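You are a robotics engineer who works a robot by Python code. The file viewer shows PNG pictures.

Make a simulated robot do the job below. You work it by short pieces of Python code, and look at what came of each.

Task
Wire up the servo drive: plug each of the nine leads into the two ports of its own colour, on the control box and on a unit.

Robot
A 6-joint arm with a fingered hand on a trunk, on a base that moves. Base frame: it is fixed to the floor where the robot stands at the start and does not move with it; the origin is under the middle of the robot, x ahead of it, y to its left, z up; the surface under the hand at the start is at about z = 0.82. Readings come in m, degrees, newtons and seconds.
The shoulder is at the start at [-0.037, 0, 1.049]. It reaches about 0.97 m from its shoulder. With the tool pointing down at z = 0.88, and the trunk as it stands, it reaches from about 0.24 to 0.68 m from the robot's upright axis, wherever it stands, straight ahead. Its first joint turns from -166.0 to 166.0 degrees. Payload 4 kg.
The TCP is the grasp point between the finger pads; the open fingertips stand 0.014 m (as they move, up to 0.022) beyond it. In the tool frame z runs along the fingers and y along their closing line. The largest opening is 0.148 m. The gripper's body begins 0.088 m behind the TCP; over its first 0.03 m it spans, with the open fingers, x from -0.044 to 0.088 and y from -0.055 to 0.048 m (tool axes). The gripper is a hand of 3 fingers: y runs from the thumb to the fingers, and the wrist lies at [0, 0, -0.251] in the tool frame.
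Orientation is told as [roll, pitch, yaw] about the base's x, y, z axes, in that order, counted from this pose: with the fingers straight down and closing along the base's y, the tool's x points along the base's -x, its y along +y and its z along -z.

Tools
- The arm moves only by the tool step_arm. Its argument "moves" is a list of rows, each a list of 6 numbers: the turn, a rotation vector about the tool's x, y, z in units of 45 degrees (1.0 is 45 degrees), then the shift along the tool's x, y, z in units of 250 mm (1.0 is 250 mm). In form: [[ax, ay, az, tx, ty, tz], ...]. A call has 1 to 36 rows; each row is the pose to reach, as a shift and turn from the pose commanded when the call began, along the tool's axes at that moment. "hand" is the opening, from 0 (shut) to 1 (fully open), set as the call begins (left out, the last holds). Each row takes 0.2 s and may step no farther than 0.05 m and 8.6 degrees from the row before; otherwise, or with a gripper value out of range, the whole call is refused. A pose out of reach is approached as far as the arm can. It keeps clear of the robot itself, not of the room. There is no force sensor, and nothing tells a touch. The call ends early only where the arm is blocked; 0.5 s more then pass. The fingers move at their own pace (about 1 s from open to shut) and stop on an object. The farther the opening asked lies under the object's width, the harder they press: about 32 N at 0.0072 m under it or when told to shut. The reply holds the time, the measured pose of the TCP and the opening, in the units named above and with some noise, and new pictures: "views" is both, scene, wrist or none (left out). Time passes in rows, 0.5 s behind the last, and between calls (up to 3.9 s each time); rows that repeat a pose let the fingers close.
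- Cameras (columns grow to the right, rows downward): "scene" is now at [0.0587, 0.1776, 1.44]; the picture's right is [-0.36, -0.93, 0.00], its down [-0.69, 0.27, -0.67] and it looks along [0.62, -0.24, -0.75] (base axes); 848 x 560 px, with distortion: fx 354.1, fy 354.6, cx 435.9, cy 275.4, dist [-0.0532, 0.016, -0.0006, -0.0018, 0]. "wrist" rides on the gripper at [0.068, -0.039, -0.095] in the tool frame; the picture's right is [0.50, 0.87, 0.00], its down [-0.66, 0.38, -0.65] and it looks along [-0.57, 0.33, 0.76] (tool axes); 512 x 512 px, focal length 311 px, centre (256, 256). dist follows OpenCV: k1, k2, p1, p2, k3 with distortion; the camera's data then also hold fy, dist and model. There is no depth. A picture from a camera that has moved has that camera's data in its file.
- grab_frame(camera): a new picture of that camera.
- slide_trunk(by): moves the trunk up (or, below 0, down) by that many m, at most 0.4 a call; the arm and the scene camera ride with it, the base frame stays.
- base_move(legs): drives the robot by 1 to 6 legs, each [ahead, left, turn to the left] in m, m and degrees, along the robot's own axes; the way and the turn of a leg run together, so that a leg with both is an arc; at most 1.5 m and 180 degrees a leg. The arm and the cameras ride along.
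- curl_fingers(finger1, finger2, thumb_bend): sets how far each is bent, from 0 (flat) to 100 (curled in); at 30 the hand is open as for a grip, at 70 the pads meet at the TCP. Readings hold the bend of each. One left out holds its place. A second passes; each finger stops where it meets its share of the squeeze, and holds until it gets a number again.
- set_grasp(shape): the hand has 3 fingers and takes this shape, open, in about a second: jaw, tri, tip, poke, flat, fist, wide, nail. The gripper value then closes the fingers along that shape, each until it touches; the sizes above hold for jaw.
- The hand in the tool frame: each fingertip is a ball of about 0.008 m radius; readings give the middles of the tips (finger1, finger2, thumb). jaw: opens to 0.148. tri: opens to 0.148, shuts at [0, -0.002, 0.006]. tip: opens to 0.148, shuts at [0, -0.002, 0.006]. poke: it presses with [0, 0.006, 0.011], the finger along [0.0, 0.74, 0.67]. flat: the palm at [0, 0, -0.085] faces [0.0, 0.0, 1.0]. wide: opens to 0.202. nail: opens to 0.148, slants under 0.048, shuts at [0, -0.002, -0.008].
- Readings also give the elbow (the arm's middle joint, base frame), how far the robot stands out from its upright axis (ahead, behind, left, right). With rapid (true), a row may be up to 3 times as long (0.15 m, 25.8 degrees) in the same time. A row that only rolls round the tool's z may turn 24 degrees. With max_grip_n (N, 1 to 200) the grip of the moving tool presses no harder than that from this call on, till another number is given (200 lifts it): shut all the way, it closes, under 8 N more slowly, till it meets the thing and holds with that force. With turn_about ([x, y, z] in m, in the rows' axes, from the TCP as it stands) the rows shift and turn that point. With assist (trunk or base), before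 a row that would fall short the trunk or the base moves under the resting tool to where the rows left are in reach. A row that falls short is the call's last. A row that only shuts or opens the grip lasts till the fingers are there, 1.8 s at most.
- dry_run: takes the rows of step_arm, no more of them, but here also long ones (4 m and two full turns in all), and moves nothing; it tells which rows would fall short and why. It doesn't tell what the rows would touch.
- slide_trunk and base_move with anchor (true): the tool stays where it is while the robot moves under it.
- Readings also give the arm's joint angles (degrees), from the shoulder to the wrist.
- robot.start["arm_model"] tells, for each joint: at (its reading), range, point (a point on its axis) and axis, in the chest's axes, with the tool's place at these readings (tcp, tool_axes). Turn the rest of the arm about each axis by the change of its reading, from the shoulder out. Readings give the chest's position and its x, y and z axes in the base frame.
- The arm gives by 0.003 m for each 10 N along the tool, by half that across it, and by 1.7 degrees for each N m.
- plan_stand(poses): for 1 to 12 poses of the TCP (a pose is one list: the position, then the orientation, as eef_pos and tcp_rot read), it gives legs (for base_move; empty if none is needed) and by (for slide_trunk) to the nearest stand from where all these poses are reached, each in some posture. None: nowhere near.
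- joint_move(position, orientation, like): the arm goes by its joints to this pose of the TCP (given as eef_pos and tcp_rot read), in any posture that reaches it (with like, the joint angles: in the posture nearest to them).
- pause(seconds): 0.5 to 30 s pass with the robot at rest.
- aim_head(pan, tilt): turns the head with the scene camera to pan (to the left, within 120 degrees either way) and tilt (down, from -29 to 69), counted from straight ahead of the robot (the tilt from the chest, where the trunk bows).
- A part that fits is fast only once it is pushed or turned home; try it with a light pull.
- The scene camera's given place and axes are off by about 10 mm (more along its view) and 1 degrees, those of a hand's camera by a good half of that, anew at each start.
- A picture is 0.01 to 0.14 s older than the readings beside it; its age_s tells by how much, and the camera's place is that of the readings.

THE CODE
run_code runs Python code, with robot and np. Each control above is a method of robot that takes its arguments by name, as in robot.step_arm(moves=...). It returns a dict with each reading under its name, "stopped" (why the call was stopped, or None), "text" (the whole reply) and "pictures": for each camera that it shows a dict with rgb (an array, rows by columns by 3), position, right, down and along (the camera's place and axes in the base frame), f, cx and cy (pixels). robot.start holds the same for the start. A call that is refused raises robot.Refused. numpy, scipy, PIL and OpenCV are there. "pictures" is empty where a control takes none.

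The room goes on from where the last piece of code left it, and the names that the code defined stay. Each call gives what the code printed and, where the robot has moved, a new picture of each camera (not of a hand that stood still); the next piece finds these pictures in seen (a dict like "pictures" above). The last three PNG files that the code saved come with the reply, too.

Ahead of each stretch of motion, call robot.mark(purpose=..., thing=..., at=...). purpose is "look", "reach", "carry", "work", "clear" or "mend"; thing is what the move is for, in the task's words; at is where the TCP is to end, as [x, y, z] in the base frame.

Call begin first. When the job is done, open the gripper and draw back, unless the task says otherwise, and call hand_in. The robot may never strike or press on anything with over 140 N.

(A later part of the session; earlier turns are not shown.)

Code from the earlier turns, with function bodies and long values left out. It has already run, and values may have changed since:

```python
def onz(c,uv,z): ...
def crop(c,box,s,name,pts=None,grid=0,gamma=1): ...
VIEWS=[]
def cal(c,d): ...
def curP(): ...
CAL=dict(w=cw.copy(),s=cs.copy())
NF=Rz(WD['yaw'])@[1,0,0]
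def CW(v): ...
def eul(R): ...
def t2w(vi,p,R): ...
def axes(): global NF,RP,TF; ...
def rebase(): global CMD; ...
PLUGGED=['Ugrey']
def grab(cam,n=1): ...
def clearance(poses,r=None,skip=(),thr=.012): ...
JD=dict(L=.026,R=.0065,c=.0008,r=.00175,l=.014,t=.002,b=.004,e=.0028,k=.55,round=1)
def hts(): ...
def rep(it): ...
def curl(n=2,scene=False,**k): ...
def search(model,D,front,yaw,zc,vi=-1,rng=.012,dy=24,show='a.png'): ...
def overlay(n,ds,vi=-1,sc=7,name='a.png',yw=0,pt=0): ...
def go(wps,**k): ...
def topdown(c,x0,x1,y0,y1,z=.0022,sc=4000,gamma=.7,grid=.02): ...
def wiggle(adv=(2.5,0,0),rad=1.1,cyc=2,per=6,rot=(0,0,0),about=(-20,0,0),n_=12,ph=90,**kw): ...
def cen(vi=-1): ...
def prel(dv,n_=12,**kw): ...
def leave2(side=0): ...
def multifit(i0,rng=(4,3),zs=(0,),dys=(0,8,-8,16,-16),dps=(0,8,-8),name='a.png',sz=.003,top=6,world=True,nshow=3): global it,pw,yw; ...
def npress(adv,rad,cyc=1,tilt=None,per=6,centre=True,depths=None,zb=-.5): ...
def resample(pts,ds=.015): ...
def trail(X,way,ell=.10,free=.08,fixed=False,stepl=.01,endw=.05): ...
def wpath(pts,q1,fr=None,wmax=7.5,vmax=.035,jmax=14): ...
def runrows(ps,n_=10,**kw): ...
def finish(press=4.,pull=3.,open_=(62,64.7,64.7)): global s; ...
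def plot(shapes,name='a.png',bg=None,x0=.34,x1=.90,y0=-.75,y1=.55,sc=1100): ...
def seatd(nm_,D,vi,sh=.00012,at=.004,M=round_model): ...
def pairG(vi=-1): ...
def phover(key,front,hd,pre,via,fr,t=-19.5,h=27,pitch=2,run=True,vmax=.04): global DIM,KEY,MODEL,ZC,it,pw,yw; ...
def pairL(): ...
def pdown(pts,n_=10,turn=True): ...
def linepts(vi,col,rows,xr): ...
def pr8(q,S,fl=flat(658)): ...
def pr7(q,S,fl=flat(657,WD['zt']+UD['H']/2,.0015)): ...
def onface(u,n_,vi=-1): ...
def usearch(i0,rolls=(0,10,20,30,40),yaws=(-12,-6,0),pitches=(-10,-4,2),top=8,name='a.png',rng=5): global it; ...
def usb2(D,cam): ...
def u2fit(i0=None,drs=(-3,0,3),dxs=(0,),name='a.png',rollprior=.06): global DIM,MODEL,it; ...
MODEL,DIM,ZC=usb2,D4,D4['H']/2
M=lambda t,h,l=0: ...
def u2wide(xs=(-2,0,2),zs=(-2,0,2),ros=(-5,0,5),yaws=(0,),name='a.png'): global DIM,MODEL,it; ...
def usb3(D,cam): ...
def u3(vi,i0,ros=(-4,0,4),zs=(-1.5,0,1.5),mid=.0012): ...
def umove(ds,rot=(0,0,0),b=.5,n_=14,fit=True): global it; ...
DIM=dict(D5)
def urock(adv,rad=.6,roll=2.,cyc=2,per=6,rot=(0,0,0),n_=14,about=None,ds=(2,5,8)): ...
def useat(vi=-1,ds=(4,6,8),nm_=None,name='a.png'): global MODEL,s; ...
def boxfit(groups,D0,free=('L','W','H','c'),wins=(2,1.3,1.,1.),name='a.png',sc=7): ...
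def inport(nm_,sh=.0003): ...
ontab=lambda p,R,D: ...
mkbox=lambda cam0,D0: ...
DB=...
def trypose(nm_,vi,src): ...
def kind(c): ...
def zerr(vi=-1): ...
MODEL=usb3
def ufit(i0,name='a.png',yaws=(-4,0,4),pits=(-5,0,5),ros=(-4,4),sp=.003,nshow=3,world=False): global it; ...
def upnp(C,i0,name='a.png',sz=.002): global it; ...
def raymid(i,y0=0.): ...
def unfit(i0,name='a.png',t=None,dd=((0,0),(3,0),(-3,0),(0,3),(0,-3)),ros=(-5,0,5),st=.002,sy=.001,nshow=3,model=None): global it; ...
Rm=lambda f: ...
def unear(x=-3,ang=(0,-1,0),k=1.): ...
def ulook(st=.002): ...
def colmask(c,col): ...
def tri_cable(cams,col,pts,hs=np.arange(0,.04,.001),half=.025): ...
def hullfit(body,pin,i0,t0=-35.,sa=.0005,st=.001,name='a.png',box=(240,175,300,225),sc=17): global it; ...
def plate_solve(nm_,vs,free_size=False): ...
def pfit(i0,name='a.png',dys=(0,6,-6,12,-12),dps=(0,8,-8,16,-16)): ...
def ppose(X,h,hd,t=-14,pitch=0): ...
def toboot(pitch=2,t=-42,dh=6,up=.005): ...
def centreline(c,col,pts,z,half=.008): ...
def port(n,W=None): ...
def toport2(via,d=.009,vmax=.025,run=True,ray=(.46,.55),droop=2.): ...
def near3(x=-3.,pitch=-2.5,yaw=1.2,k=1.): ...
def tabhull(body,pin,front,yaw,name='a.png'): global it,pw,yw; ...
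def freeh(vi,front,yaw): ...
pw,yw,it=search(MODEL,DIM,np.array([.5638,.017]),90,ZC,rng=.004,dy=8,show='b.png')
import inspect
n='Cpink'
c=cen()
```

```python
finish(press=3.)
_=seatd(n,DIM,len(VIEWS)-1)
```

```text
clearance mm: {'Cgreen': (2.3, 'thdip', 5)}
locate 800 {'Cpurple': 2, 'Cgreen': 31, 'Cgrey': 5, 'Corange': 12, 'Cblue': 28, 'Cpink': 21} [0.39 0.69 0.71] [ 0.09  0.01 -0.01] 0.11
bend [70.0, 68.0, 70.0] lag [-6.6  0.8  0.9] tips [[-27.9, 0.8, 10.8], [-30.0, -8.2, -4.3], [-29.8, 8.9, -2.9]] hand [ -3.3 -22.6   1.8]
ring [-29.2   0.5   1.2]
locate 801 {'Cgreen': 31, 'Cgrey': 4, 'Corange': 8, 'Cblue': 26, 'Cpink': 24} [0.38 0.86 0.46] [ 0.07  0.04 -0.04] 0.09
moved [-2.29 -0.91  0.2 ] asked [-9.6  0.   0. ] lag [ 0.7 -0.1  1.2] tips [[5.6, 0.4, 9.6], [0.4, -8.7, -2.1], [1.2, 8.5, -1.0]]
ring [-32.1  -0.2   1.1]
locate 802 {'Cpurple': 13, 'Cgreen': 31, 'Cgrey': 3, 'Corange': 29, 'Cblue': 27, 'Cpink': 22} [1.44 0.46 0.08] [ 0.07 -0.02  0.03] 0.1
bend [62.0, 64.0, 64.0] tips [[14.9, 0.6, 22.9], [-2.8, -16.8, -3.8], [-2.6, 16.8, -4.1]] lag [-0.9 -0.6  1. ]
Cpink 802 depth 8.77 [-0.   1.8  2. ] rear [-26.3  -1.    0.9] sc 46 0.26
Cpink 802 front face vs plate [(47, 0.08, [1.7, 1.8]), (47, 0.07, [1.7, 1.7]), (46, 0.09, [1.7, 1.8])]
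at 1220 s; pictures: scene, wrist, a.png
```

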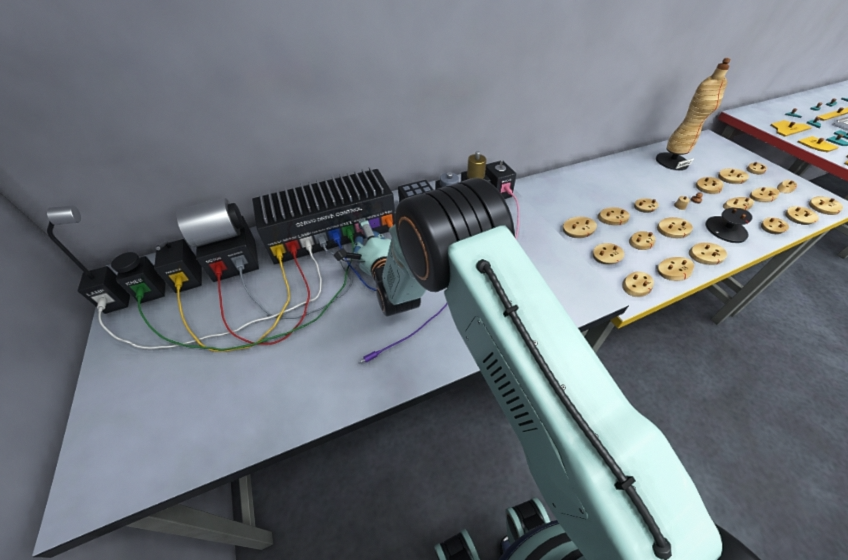

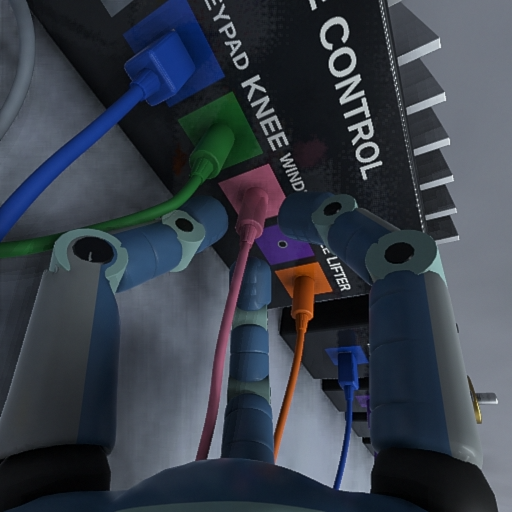

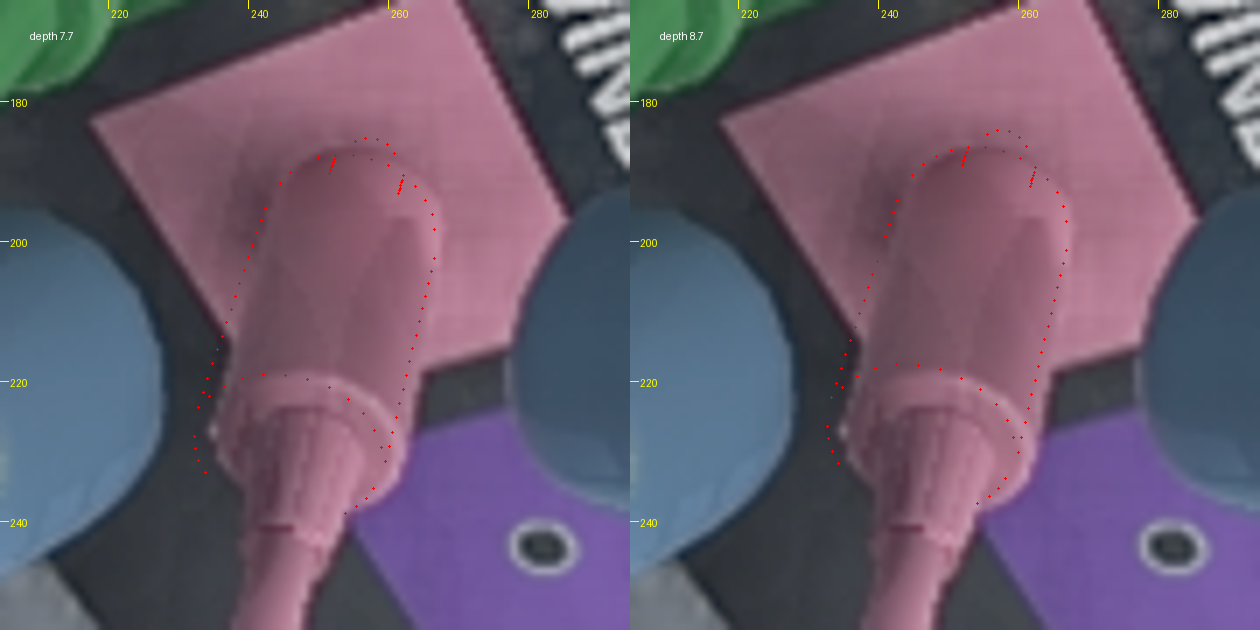

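```python
PLUGGED.append('Cpink');print(DB)
for vs in ([795,796,797],[798,799,801,802],[795,796,797,798,799,801,802]):
    D_,Z_=boxfit([(vs,port('Cblue')-NF*.001,RP,inport('Cblue'))],DB,free=(),name='a.png' if len(vs)==4 else None)
    z=Z_[0];print('face',((z['p']-port('Cblue'))@RP*1000).round(2),eul(RP.T@z['R']))
```

```text
{'L': np.float64(0.025233640780868396), 'W': np.float64(0.014860198614449949), 'H': np.float64(0.012113555003303007), 'c': 0.0009}
795 46 0.09; 796 45 0.12; 797 46 0.12; {'L': 25.23, 'W': 14.86, 'H': 12.11, 'c': 0.9}
face [-0.87 -0.02  0.33] [ 0.3 -0.7  2.4]
798 40 0.1; 799 37 0.09; 801 43 0.12; 802 42 0.08; {'L': 25.23, 'W': 14.86, 'H': 12.11, 'c': 0.9}
face [-0.46 -0.03 -0.04] [0.1 2.7 1.3]
795 44 0.14; 796 44 0.13; 797 43 0.11; 798 41 0.16; 799 38 0.21; 801 43 0.12; 802 40 0.15; {'L': 25.23, 'W': 14.86, 'H': 12.11, 'c': 0.9}
face [-0.48 -0.11 -0.09] [-0.6  3.3  1.1]
at 1220 s; pictures: a.png
```

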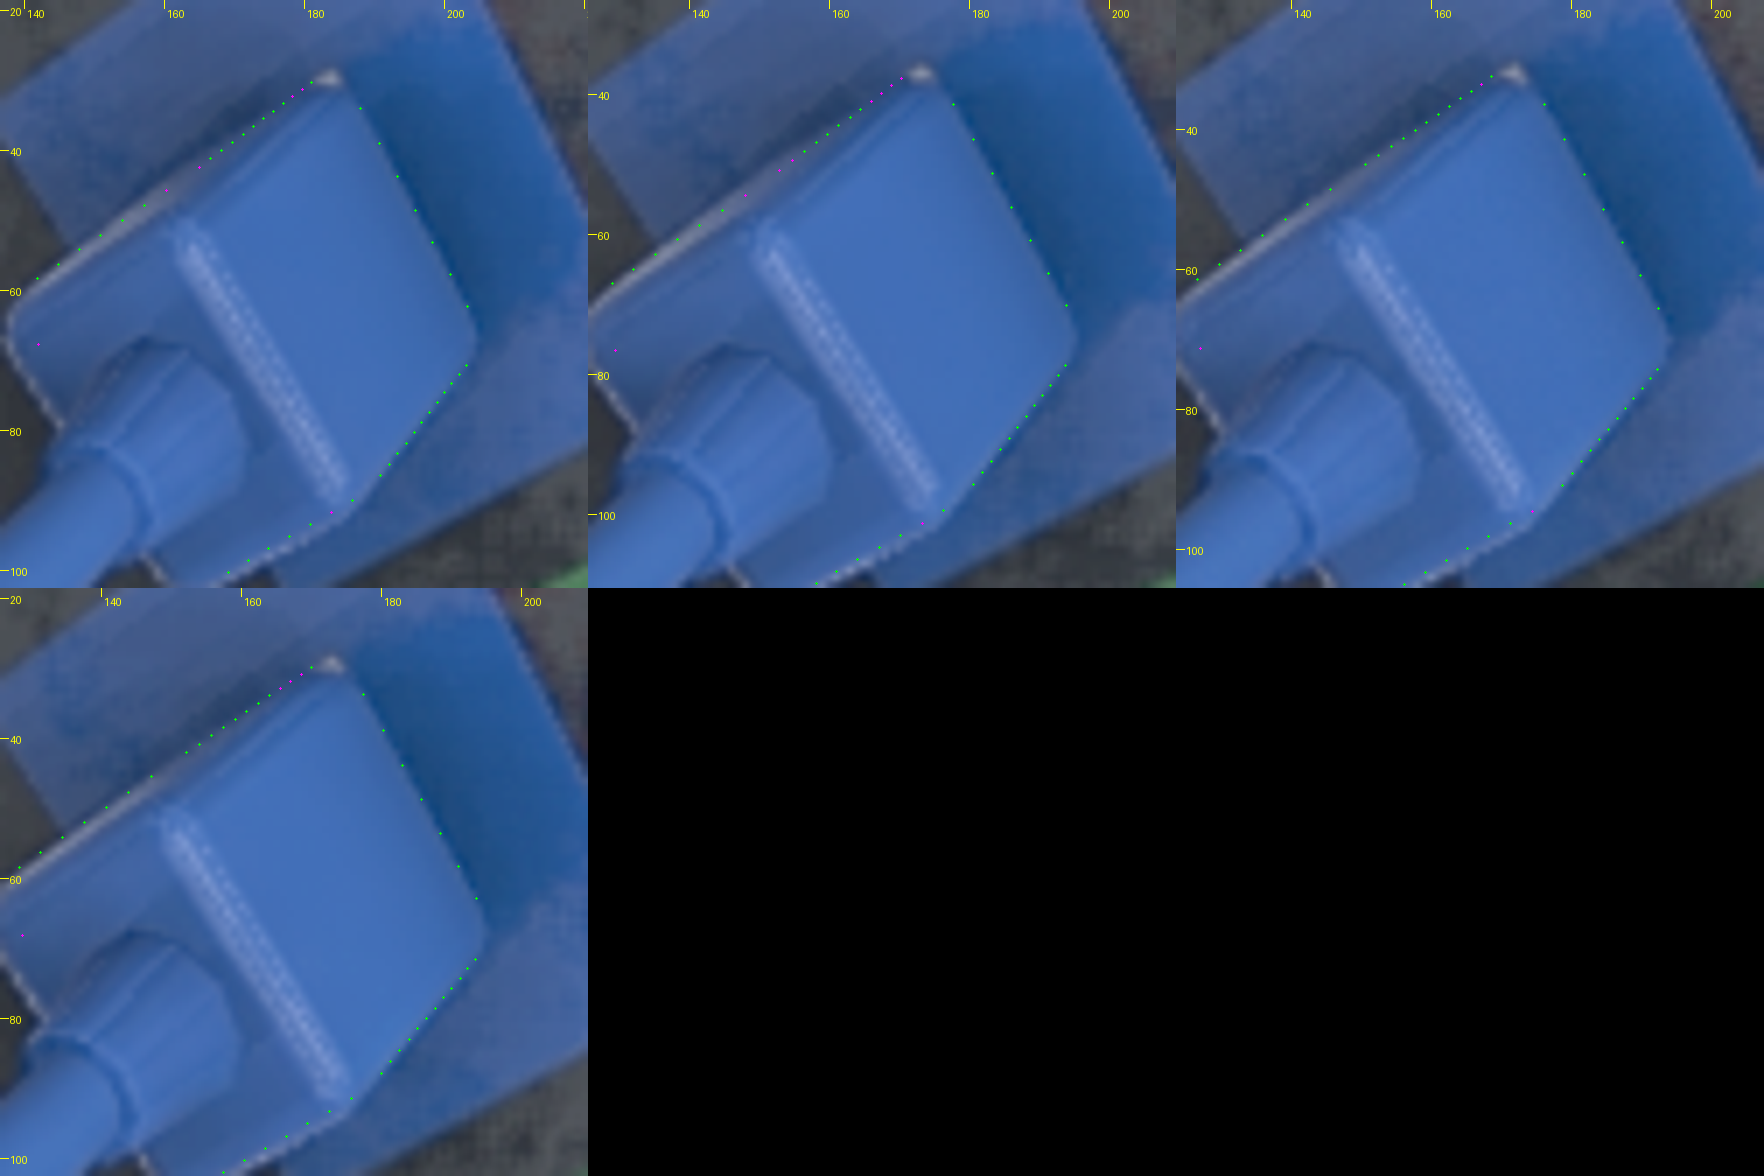

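```python
cs=cal(grab('scene',16),CAL['s']);topdown(cs,.38,.85,-.40,.10,z=.003,sc=1900).save('a.png')
topdown(cs,.44,.54,-.11,.01,z=.005,sc=7000).save('b.png')
print(JD)
```

```text
{'L': 0.0262, 'R': 0.0065, 'c': 0.00075, 'r': 0.0016, 'l': 0.0134, 't': 0.002, 'b': 0.0042, 'e': 0.0027, 'k': 0.55, 'round': 1, 'ci': 0.0004}
at 1220 s; pictures: a.png, b.png
```

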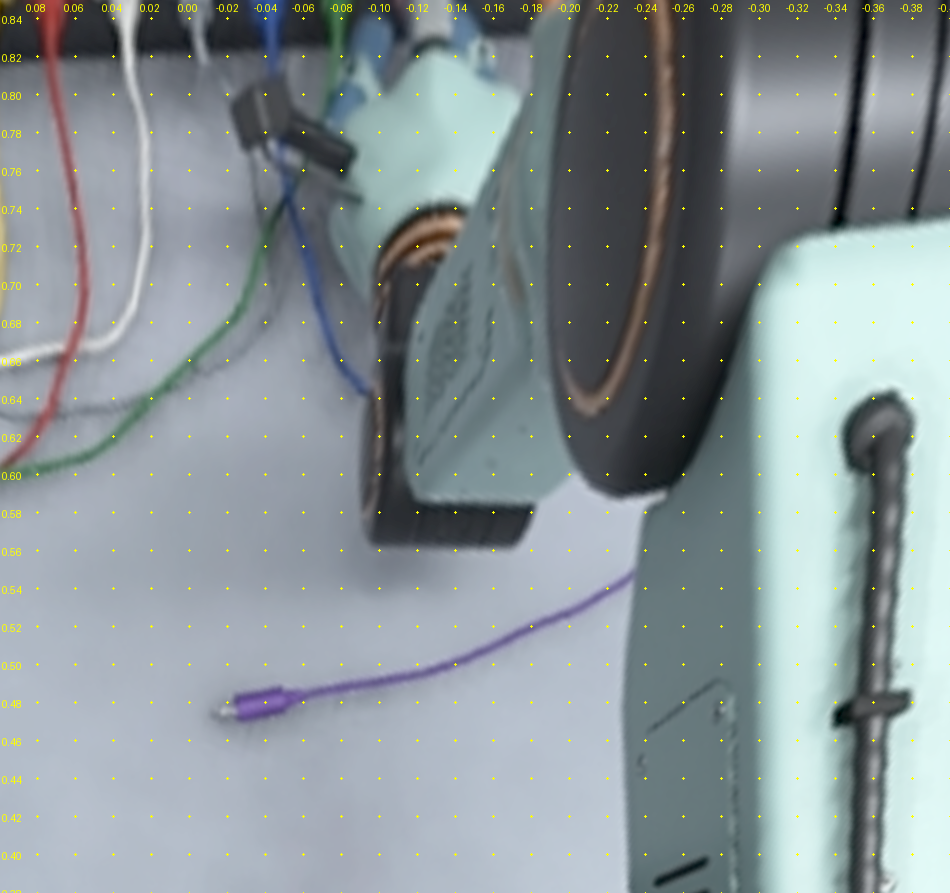

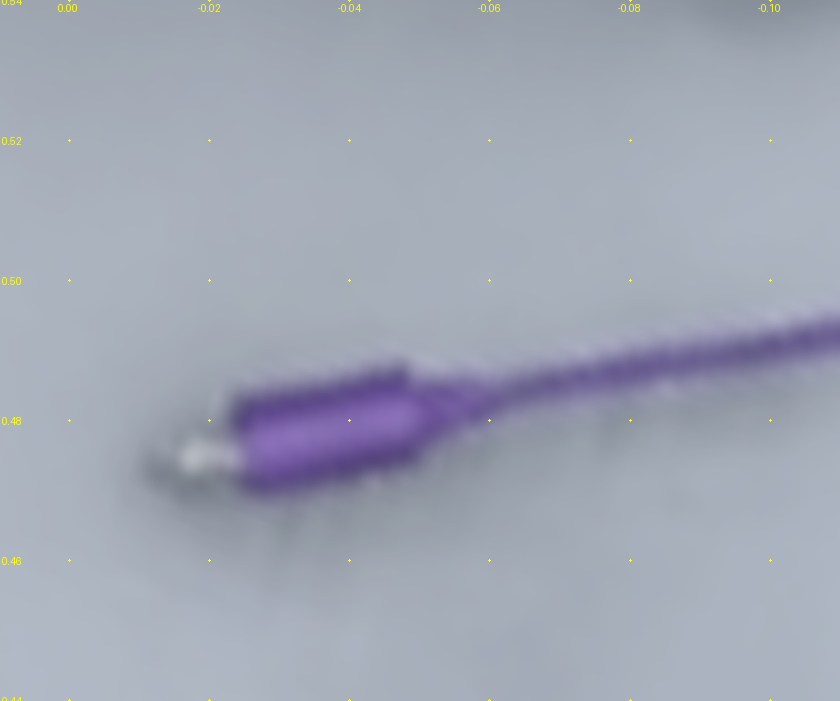

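```python
print(curP(),VIEWS[-1]['r']['joint angles'],VIEWS[-1]['r']['bend'])
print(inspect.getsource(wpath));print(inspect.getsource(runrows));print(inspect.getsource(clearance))
ACTIVE=['Cpink']
pre=[p for p,_ in leave2(0)]
ps,Q=phover('purpleL',(.4757,-.0235),100.5,pre,[np.array([.70,-.095,.935]),np.array([.56,-.06,.915])],[0,0,.04,.25,.85],t=-17,h=27,pitch=0,run=False)
print(np.round(Q[::2],0))
```

```text
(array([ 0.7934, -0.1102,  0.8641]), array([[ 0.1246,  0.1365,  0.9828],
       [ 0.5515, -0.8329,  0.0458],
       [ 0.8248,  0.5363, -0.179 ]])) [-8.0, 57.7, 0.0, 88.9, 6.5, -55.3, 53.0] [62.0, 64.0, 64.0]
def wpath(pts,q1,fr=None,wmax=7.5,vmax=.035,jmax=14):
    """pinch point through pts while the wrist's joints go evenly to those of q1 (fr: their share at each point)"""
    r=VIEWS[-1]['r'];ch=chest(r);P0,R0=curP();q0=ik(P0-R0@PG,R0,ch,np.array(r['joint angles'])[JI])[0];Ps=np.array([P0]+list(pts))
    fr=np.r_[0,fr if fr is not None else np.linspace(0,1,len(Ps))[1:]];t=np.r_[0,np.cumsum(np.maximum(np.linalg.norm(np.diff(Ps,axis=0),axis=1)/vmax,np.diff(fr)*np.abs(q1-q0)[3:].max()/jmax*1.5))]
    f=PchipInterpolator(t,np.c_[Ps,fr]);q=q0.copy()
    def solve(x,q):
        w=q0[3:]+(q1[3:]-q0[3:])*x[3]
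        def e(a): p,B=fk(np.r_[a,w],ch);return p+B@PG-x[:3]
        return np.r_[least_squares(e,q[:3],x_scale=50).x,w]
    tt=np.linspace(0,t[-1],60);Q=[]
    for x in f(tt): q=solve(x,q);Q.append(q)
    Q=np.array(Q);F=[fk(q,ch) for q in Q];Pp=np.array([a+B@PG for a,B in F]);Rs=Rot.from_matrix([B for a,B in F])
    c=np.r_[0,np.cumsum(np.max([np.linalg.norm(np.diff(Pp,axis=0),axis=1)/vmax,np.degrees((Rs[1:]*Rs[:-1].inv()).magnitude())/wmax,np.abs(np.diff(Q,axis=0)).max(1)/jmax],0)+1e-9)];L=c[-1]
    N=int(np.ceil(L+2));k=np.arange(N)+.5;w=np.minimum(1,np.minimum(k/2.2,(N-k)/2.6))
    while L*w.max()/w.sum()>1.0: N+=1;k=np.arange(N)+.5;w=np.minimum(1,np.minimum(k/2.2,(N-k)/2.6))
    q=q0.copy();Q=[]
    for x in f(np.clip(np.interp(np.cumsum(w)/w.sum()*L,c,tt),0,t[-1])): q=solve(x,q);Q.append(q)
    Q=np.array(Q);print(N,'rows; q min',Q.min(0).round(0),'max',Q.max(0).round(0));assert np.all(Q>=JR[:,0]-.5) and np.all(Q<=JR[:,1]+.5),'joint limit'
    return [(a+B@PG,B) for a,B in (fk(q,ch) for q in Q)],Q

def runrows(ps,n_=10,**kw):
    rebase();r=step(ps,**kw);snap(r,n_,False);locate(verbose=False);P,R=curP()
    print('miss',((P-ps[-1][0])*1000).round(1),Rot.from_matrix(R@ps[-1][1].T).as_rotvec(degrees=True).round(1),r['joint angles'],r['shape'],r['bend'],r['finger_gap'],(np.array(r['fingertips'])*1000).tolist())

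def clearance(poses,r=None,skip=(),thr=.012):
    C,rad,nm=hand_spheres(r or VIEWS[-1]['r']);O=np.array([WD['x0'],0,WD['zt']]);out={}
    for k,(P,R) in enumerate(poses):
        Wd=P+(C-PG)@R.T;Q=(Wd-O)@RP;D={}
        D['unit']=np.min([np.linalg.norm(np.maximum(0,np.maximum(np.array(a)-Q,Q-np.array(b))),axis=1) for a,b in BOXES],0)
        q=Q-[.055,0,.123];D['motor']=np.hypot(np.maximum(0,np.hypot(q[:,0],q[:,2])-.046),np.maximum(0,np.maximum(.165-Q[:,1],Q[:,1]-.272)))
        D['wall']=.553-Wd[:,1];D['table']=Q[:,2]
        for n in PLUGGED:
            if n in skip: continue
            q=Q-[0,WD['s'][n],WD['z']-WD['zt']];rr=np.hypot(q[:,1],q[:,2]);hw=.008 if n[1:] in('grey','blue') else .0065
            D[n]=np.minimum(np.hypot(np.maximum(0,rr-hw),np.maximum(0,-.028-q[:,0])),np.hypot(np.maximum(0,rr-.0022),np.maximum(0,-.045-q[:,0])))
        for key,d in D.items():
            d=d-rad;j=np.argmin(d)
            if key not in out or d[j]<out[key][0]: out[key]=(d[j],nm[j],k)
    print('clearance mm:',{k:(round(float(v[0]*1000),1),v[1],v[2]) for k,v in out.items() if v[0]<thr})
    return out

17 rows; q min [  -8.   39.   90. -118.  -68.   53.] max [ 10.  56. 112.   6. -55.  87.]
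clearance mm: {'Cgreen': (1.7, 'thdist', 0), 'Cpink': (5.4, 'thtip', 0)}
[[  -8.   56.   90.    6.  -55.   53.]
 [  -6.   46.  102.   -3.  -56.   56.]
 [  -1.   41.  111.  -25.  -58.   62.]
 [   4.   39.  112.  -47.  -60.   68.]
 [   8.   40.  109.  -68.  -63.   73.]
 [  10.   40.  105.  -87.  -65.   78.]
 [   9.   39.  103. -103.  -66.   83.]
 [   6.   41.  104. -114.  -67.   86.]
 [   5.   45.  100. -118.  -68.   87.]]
at 1220 s; pictures: none, as the robot has not moved
```

```python
robot.mark(purpose='clear',thing='pink lead plug',at=[float(x) for x in pre[-1]])
phover('purpleL',(.4757,-.0235),100.5,pre,[np.array([.70,-.095,.935]),np.array([.56,-.06,.915])],[0,0,.04,.25,.85],t=-17,h=27,pitch=0)
n='Cpurple';ACTIVE=[]
print(pairL(),pw,yw)
cs=cal(grab('scene',16),CAL['s']);topdown(cs,.38,.85,-.55,.05,z=.003,sc=1800).save('b.png')
```

```text
17 rows; q min [  -8.   39.   90. -118.  -68.   53.] max [ 10.  56. 112.   6. -55.  87.]
clearance mm: {'Cgreen': (1.7, 'thdist', 0), 'Cpink': (5.4, 'thtip', 0)}
miss [-1.4  2.  -1.8] [ 0.   0.3 -0.2] [5.1, 45.0, 0.0, 100.5, -118.0, -67.7, 86.9] fingers [62.0, 64.0, 64.0] 0.0214 [[19.8, 10.7, 5.8], [-16.7, 9.700000000000001, 5.5], [0.3, -19.2, 6.6]]
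found [ 0.4753 -0.0235  0.8275] 101.1 off guess [-0.4 -0. ] 0.6 scores [38, 38, 38, 38, 38] med 0.16
803 G [ 12.   -0.7 -22.7] [-0.3 -0.1  0.8] n 43 sc 38 med 0.16 f1,f2,th in plug [[2.9, 1.0, 45.6], [-15.0, -16.0, 18.8], [-13.6, 17.6, 18.6]]
[[  2.8029   1.0497  52.1698]
 [-15.1395 -15.9588  25.2974]
 [-13.5923  17.5521  25.0816]] [ 0.4753 -0.0235  0.8275] 101.1
at 1224 s; pictures: scene, wrist, a.png, b.png
```

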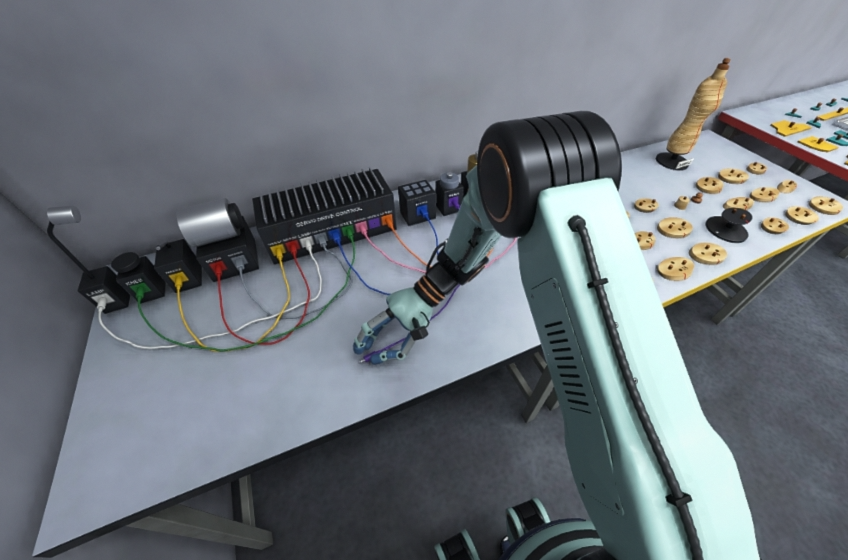

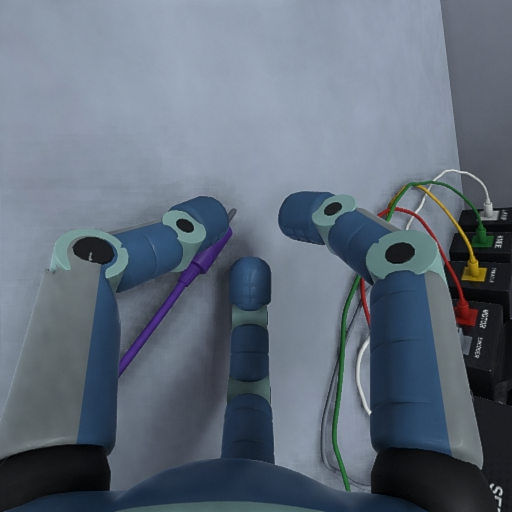

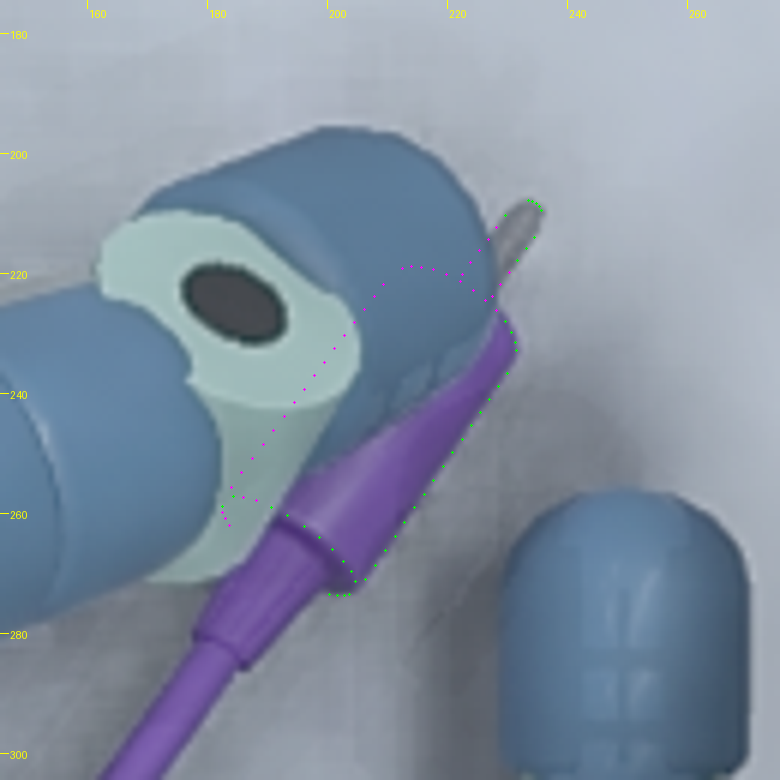

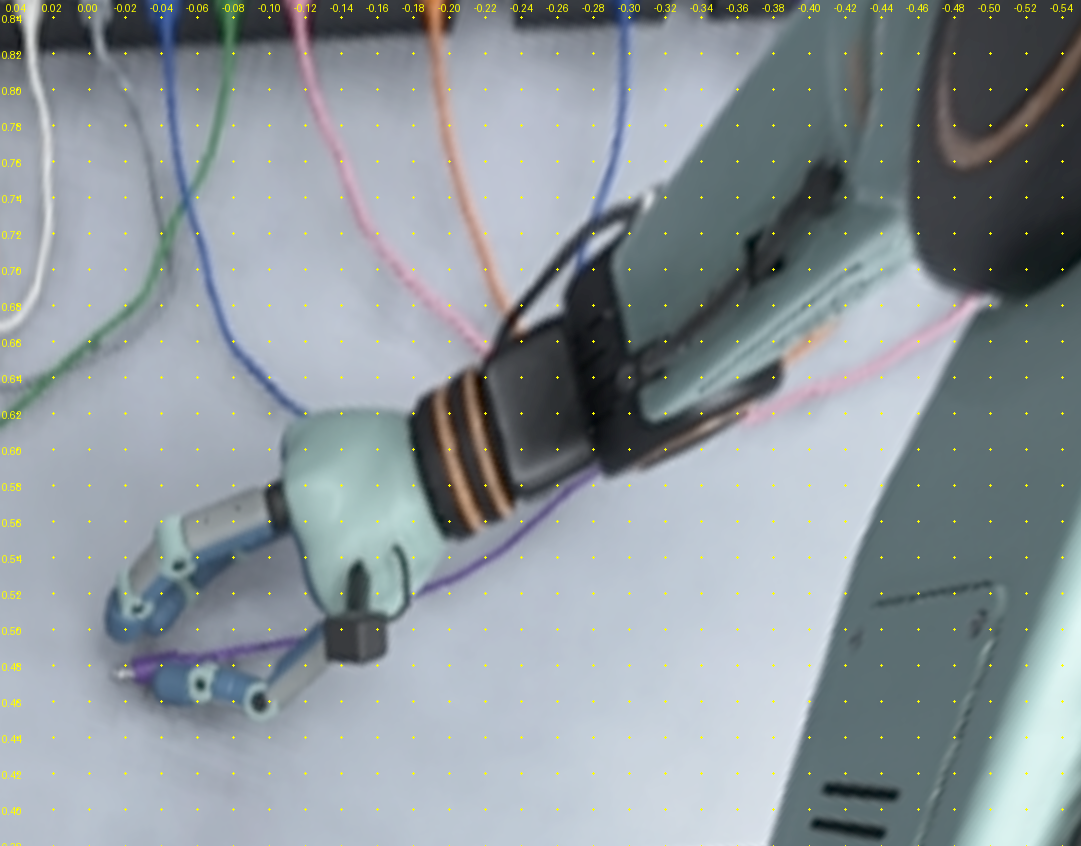

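```python
pdown([(-15,0,20),(-15.5,0,13),(-15.5,0,9.6),(-15.5,0,8.7)])
pw,yw,it=search(MODEL,DIM,pw[:2],yw,ZC,rng=.003,dy=3);rep(it);print(pairL())
```

```text
clearance mm: {'table': (0.5, 'thtip', 3)}
[[0.5, 1.2, 36.2], [-17.0, -16.4, 9.5], [-16.1, 17.1, 8.9]] [62.0, 64.0, 64.0]
found [ 0.4753 -0.0246  0.8275] 101.6 off guess [-0. -1.] 0.5 scores [48, 48, 48, 48] med 0.28
804 G [13.2 -0.2 -6.8] [0.4 0.2 0.2] n 64 sc 48 med 0.28 f1,f2,th in plug [[1.6, 1.0, 29.7], [-16.1, -16.5, 3.1], [-14.9, 17.0, 2.4]]
[[  1.5207   0.994   36.2497]
 [-16.137  -16.493    9.4961]
 [-14.9203  17.0271   8.9086]]
at 1225 s; pictures: scene, wrist, a.png
```

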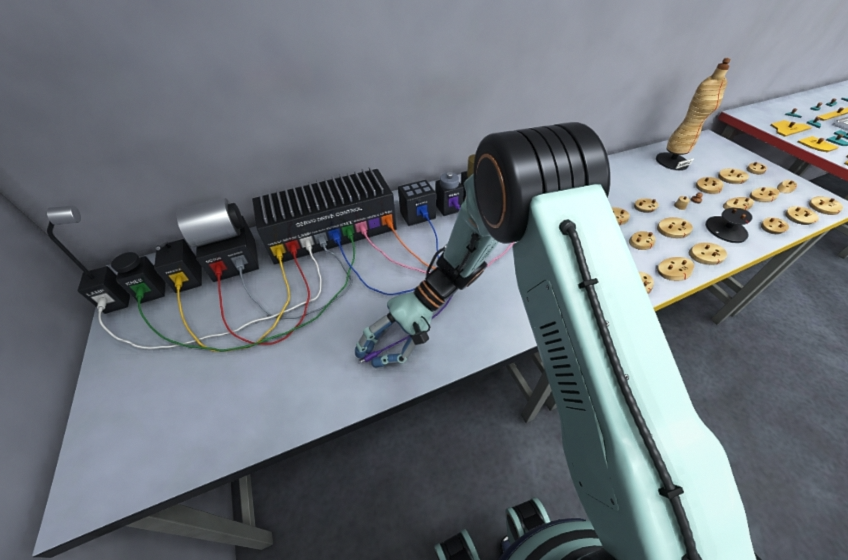

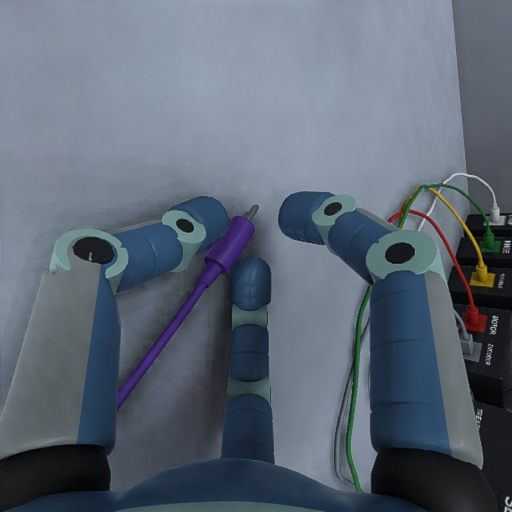

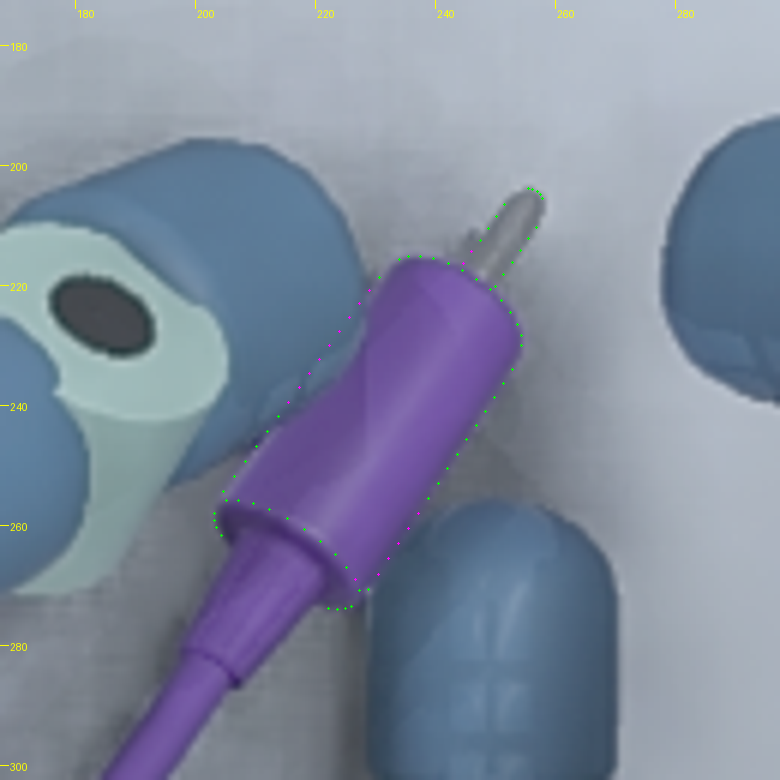

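```python
pts=np.array([(.478,-.040),(.484,-.065),(.492,-.105),(.502,-.14),(.52,-.18),(.54,-.222),(.57,-.262),(.60,-.297),(.635,-.322),(.68,-.345),(.74,-.365),(.80,-.372)])
X=resample(pts)
shapes=[X]
for way in ([(.53,-.07),(.59,-.11),(.622,-.145)],[(.52,-.08),(.56,-.14),(.58,-.16),(.622,-.152)],[(.55,-.05),(.62,-.07),(.645,-.10)],[(.53,-.07),(.59,-.11),(.622,-.145),(.72,-.143),(.81,-.143)]):
    o=trail(X,way,ell=.12,free=.06,fixed=True);print([round(a) for a,_ in o]);shapes.append(o[-1][1])
plot(shapes,bg=cs,x0=.40,x1=.86,y0=-.5,y1=.05,sc=1800)
```

```text
[58, 27, 7]
[60, 26, 15, 23]
[61, 38, 16]
[58, 27, 7, 13, 10]
at 1225 s; pictures: a.png
```

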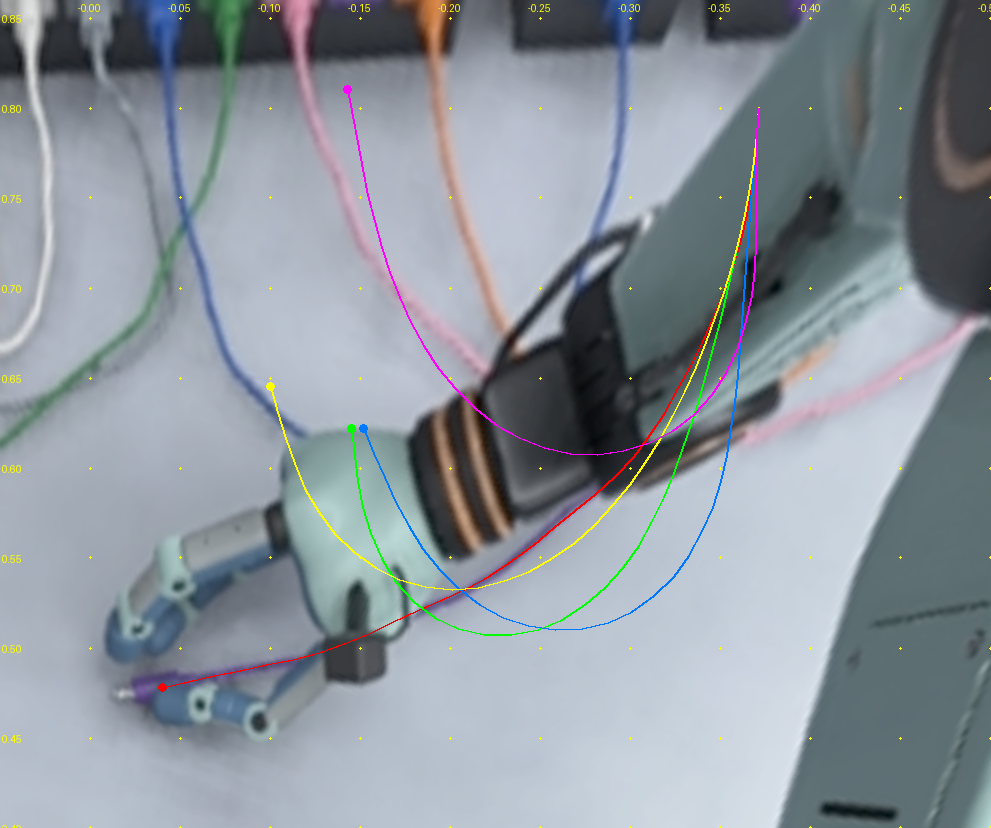

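```python
rebase();prel([(0,0,-.7)],n_=1,max_grip_n=30)
curl(finger2=67,thumb_bend=67,n=8)
multifit(it,rng=(2,2),zs=(0,),dys=(0,4,-4),dps=(0,),sz=.001,nshow=1,name=None);itT=it;print(hts())
rebase();robot.mark(purpose='carry',thing='purple lead plug',at=[.622,-.155,.84])
prel([(0,0,2),(0,0,6),(0,0,11)],n_=10)
pfit(itT)
```

```text
moved [-0. -0. -0.] asked [ 0.   0.  -0.7] h [36.2  9.5  8.9]
locate 806 {} [0. 0. 0.] [0. 0. 0.] None
bend [62.0, 68.0, 67.0] tips [[14.9, 0.6, 22.9], [-1.0, -12.3, -0.3], [-1.8, 11.9, -2.6]] lag [ 0.  -0.   0.7]
38 0.24 axis [[476.0, -24.2, 8.0], [479.4, -41.8, 7.3], [482.7, -58.5, 6.7]] [  0.   -2.1 101.1] tips h [36.2 13.  10.5]
806 G [13.5 -0.9 -5.3] [ 0.4 -1.8 -0.3] n 49 sc 38 med 0.24 f1,f2,th in plug [[2.2, 1.7, 28.2], [-14.3, -11.4, 5.6], [-15.3, 12.8, 3.1]]
[36.2 13.  10.5]
moved [ 0.2 -0.8 10.1] asked [ 0  0 11] h [46.3 23.1 20.6]
45 0.15 axis [[475.6, -25.8, 19.5], [478.2, -43.6, 19.1], [480.5, -60.4, 18.6]] [ 0.1 -1.5 98. ] tips h [46.3 23.1 20.6]
38 0.14 axis [[476.5, -24.2, 17.9], [479.0, -42.1, 17.4], [481.3, -58.9, 16.9]] [ 0.1 -1.6 97.9] tips h [46.3 23.1 20.6]
807 G [11.8  0.6 -3.8] [ 0.5 -1.1 -3.2] n 51 sc 45 med 0.15 f1,f2,th in plug [[3.6, 0.4, 26.6], [-12.0, -13.5, 3.9], [-14.2, 10.6, 1.4]]
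[62.0, 68.0, 67.0] [5.2, 46.1, 0.0, 99.5, -118.4, -67.9, 85.7]
at 1228 s; pictures: scene, wrist, a.png
```

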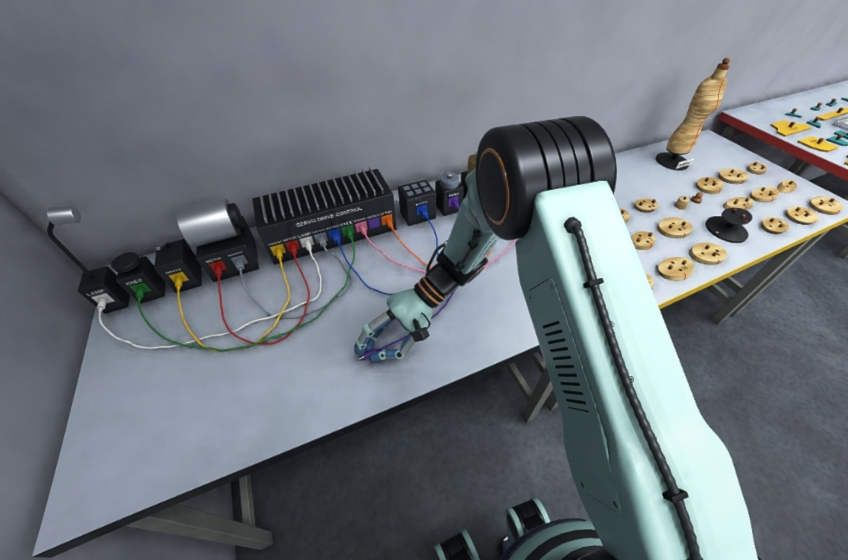

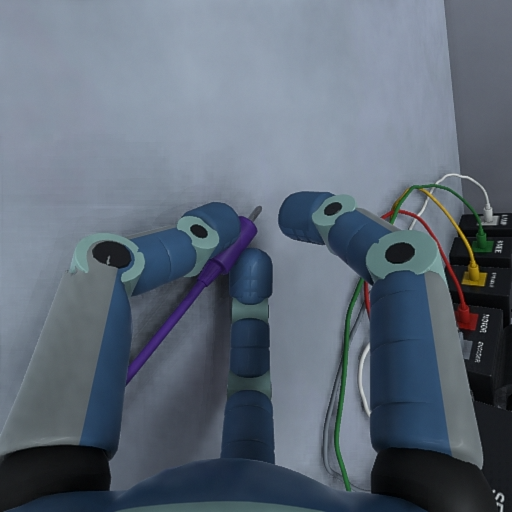

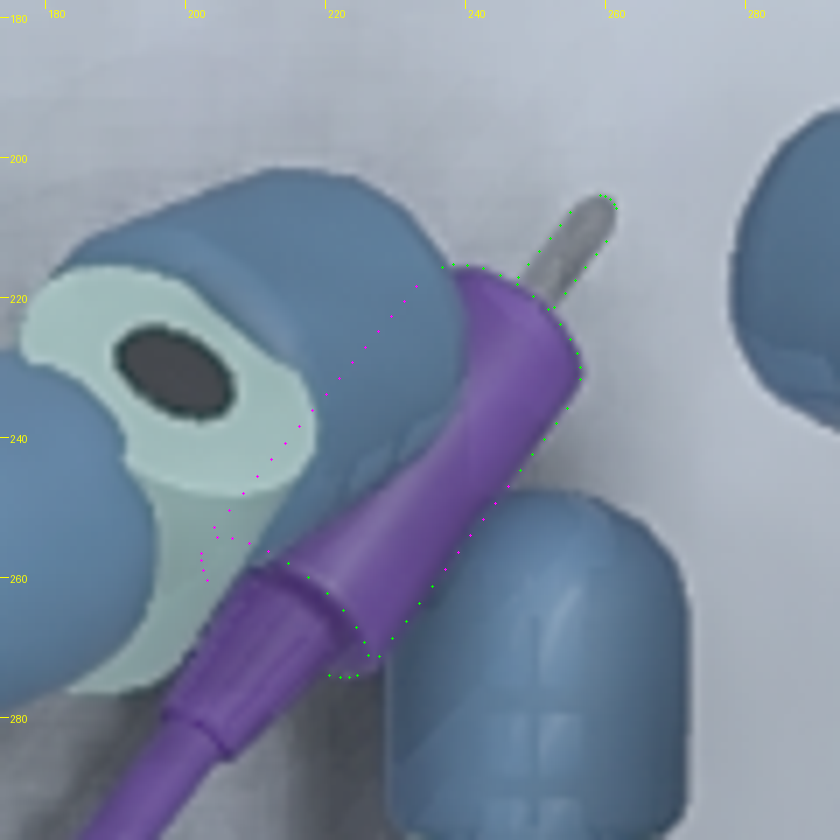

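```python
itT=it
W=[ppose((.497,-.048),20,88),ppose((.53,-.07),20,66),ppose((.58,-.112),21,36),ppose((.610,-.143),21,20),ppose((.6235,-.155),20.5,14)]
robot.mark(purpose='carry',thing='purple lead plug',at=[float(x) for x in W[-1][0]])
rebase();go(W,vmax=.014,wmax=5,n=10,scene=False,usecmd=False)
pfit(itT)
```

```text
clearance mm: {}
20 rows; q min [   1.   39.  100. -118.  -68.   65.] max [  8.  46. 122. -18. -46.  86.] err 0.0
locate 808 {} [0. 0. 0.] [0. 0. 0.] None
miss mm [-1.5 -0.8 -0.2] deg [-0.3  0.1  0.1] lag [-1.5 -0.8 -0.2] bend [62.0, 68.0, 67.0] tips [[14.9, 0.6, 22.9], [-1.8, -11.0, -0.6], [-1.8, 11.9, -2.6]]
43 0.15 axis [[634.7, -152.8, 21.6], [616.9, -155.4, 21.1], [600.1, -157.9, 20.6]] [ 0.3 -1.6  8.4] tips h [47.3 23.8 21.7]
43 0.15 axis [[636.2, -153.7, 19.9], [618.4, -156.5, 19.8], [601.6, -159.1, 19.6]] [ 0.3 -0.6  8.9] tips h [47.3 23.8 21.7]
808 G [10.8  1.3 -2.7] [ 0.5 -1.8 -5.7] n 50 sc 43 med 0.15 f1,f2,th in plug [[4.9, -0.1, 25.5], [-11.3, -13.5, 2.6], [-13.6, 9.3, 0.5]]
[62.0, 68.0, 67.0] [1.1, 38.9, 0.0, 120.5, -17.8, -45.5, 64.1]
at 1232 s; pictures: scene, wrist, a.png
```

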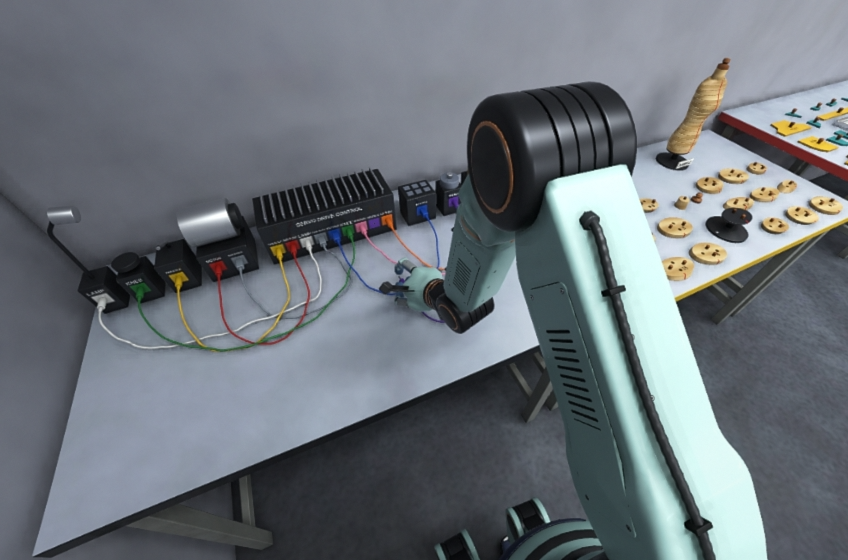

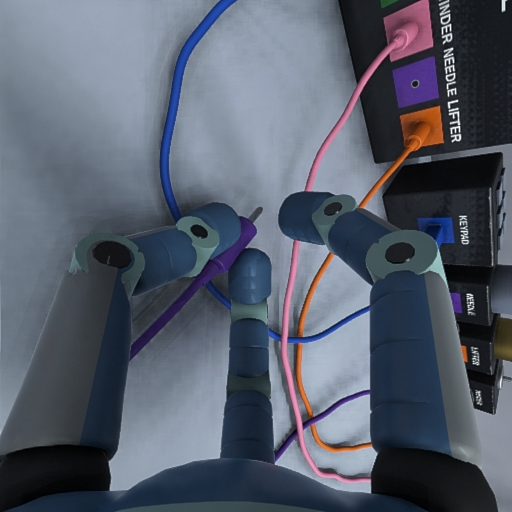

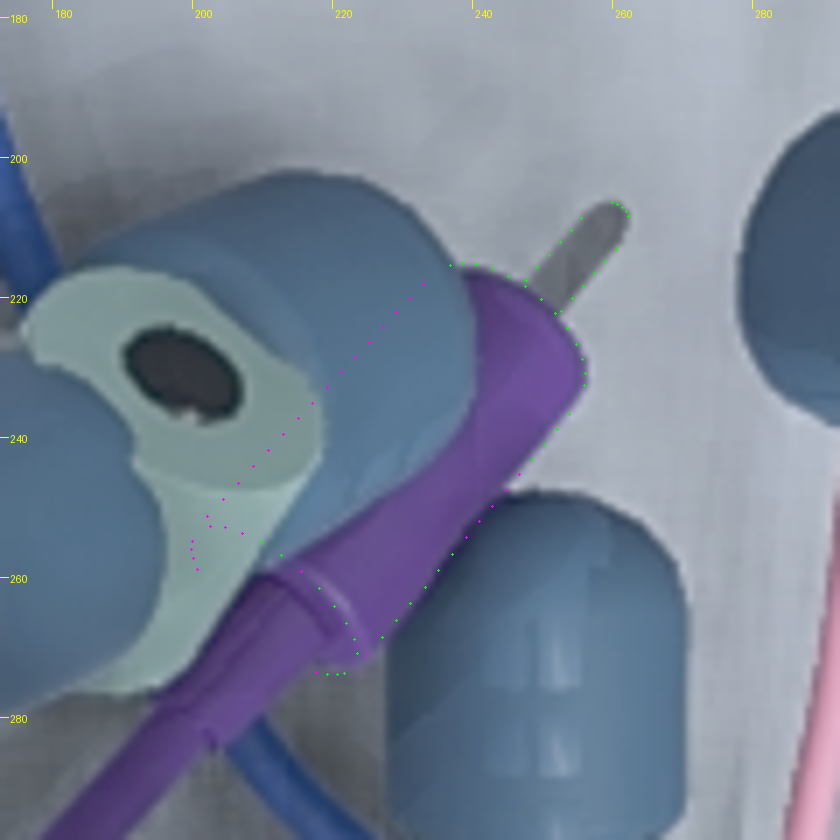

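```python
c=CW(VIEWS[-1])
p,Q=t2w(it['vi'],it['p'],it['R'])
for px in [(168,140),(168,180),(175,211),(209,284),(222,299),(290,338)]:
    X=onz(c,px,.821+.0021);print(px,X.round(4),((X-p)@Q*1000).round(1))
for h in (20,17,14,10):
    print(h,[((onz(c,px,.821+h/1000)-p)@Q*1000).round(1).tolist() for px in [(184,294),(160,322),(133,354)]])
cs=cal(grab('scene',12),CAL['s']);topdown(cs,.42,.72,-.36,-.02,z=.003,sc=2600).save('a.png')
crop(c,(110,240,250,380),6,None,gamma=.6,grid=20).save('b.png')
```

```text
(168, 140) [ 0.6302 -0.1065  0.8231] [  1.8  46.3 -19.8]
(168, 180) [ 0.6208 -0.1209  0.8231] [ -9.7  33.4 -19.4]
(175, 211) [ 0.6164 -0.134   0.8231] [-15.8  21.1 -19.2]
(209, 284) [ 0.6136 -0.1742  0.8231] [-24.5 -18.2 -18.7]
(222, 299) [ 0.6161 -0.1863  0.8231] [-23.8 -30.5 -18.7]
(290, 338) [ 0.6476 -0.2482  0.8231] [ -1.7 -96.4 -19. ]
20 [[-43.5, 0.0, -0.4], [-57.7, 0.0, 0.0], [-71.9, -0.1, 0.4]]
17 [[-42.5, -1.8, -3.4], [-57.1, -1.8, -3.0], [-71.8, -2.0, -2.6]]
14 [[-41.5, -3.6, -6.4], [-56.5, -3.6, -6.0], [-71.6, -3.8, -5.5]]
10 [[-40.2, -6.1, -10.4], [-55.8, -6.1, -10.0], [-71.4, -6.2, -9.5]]
at 1232 s; pictures: a.png, b.png
```

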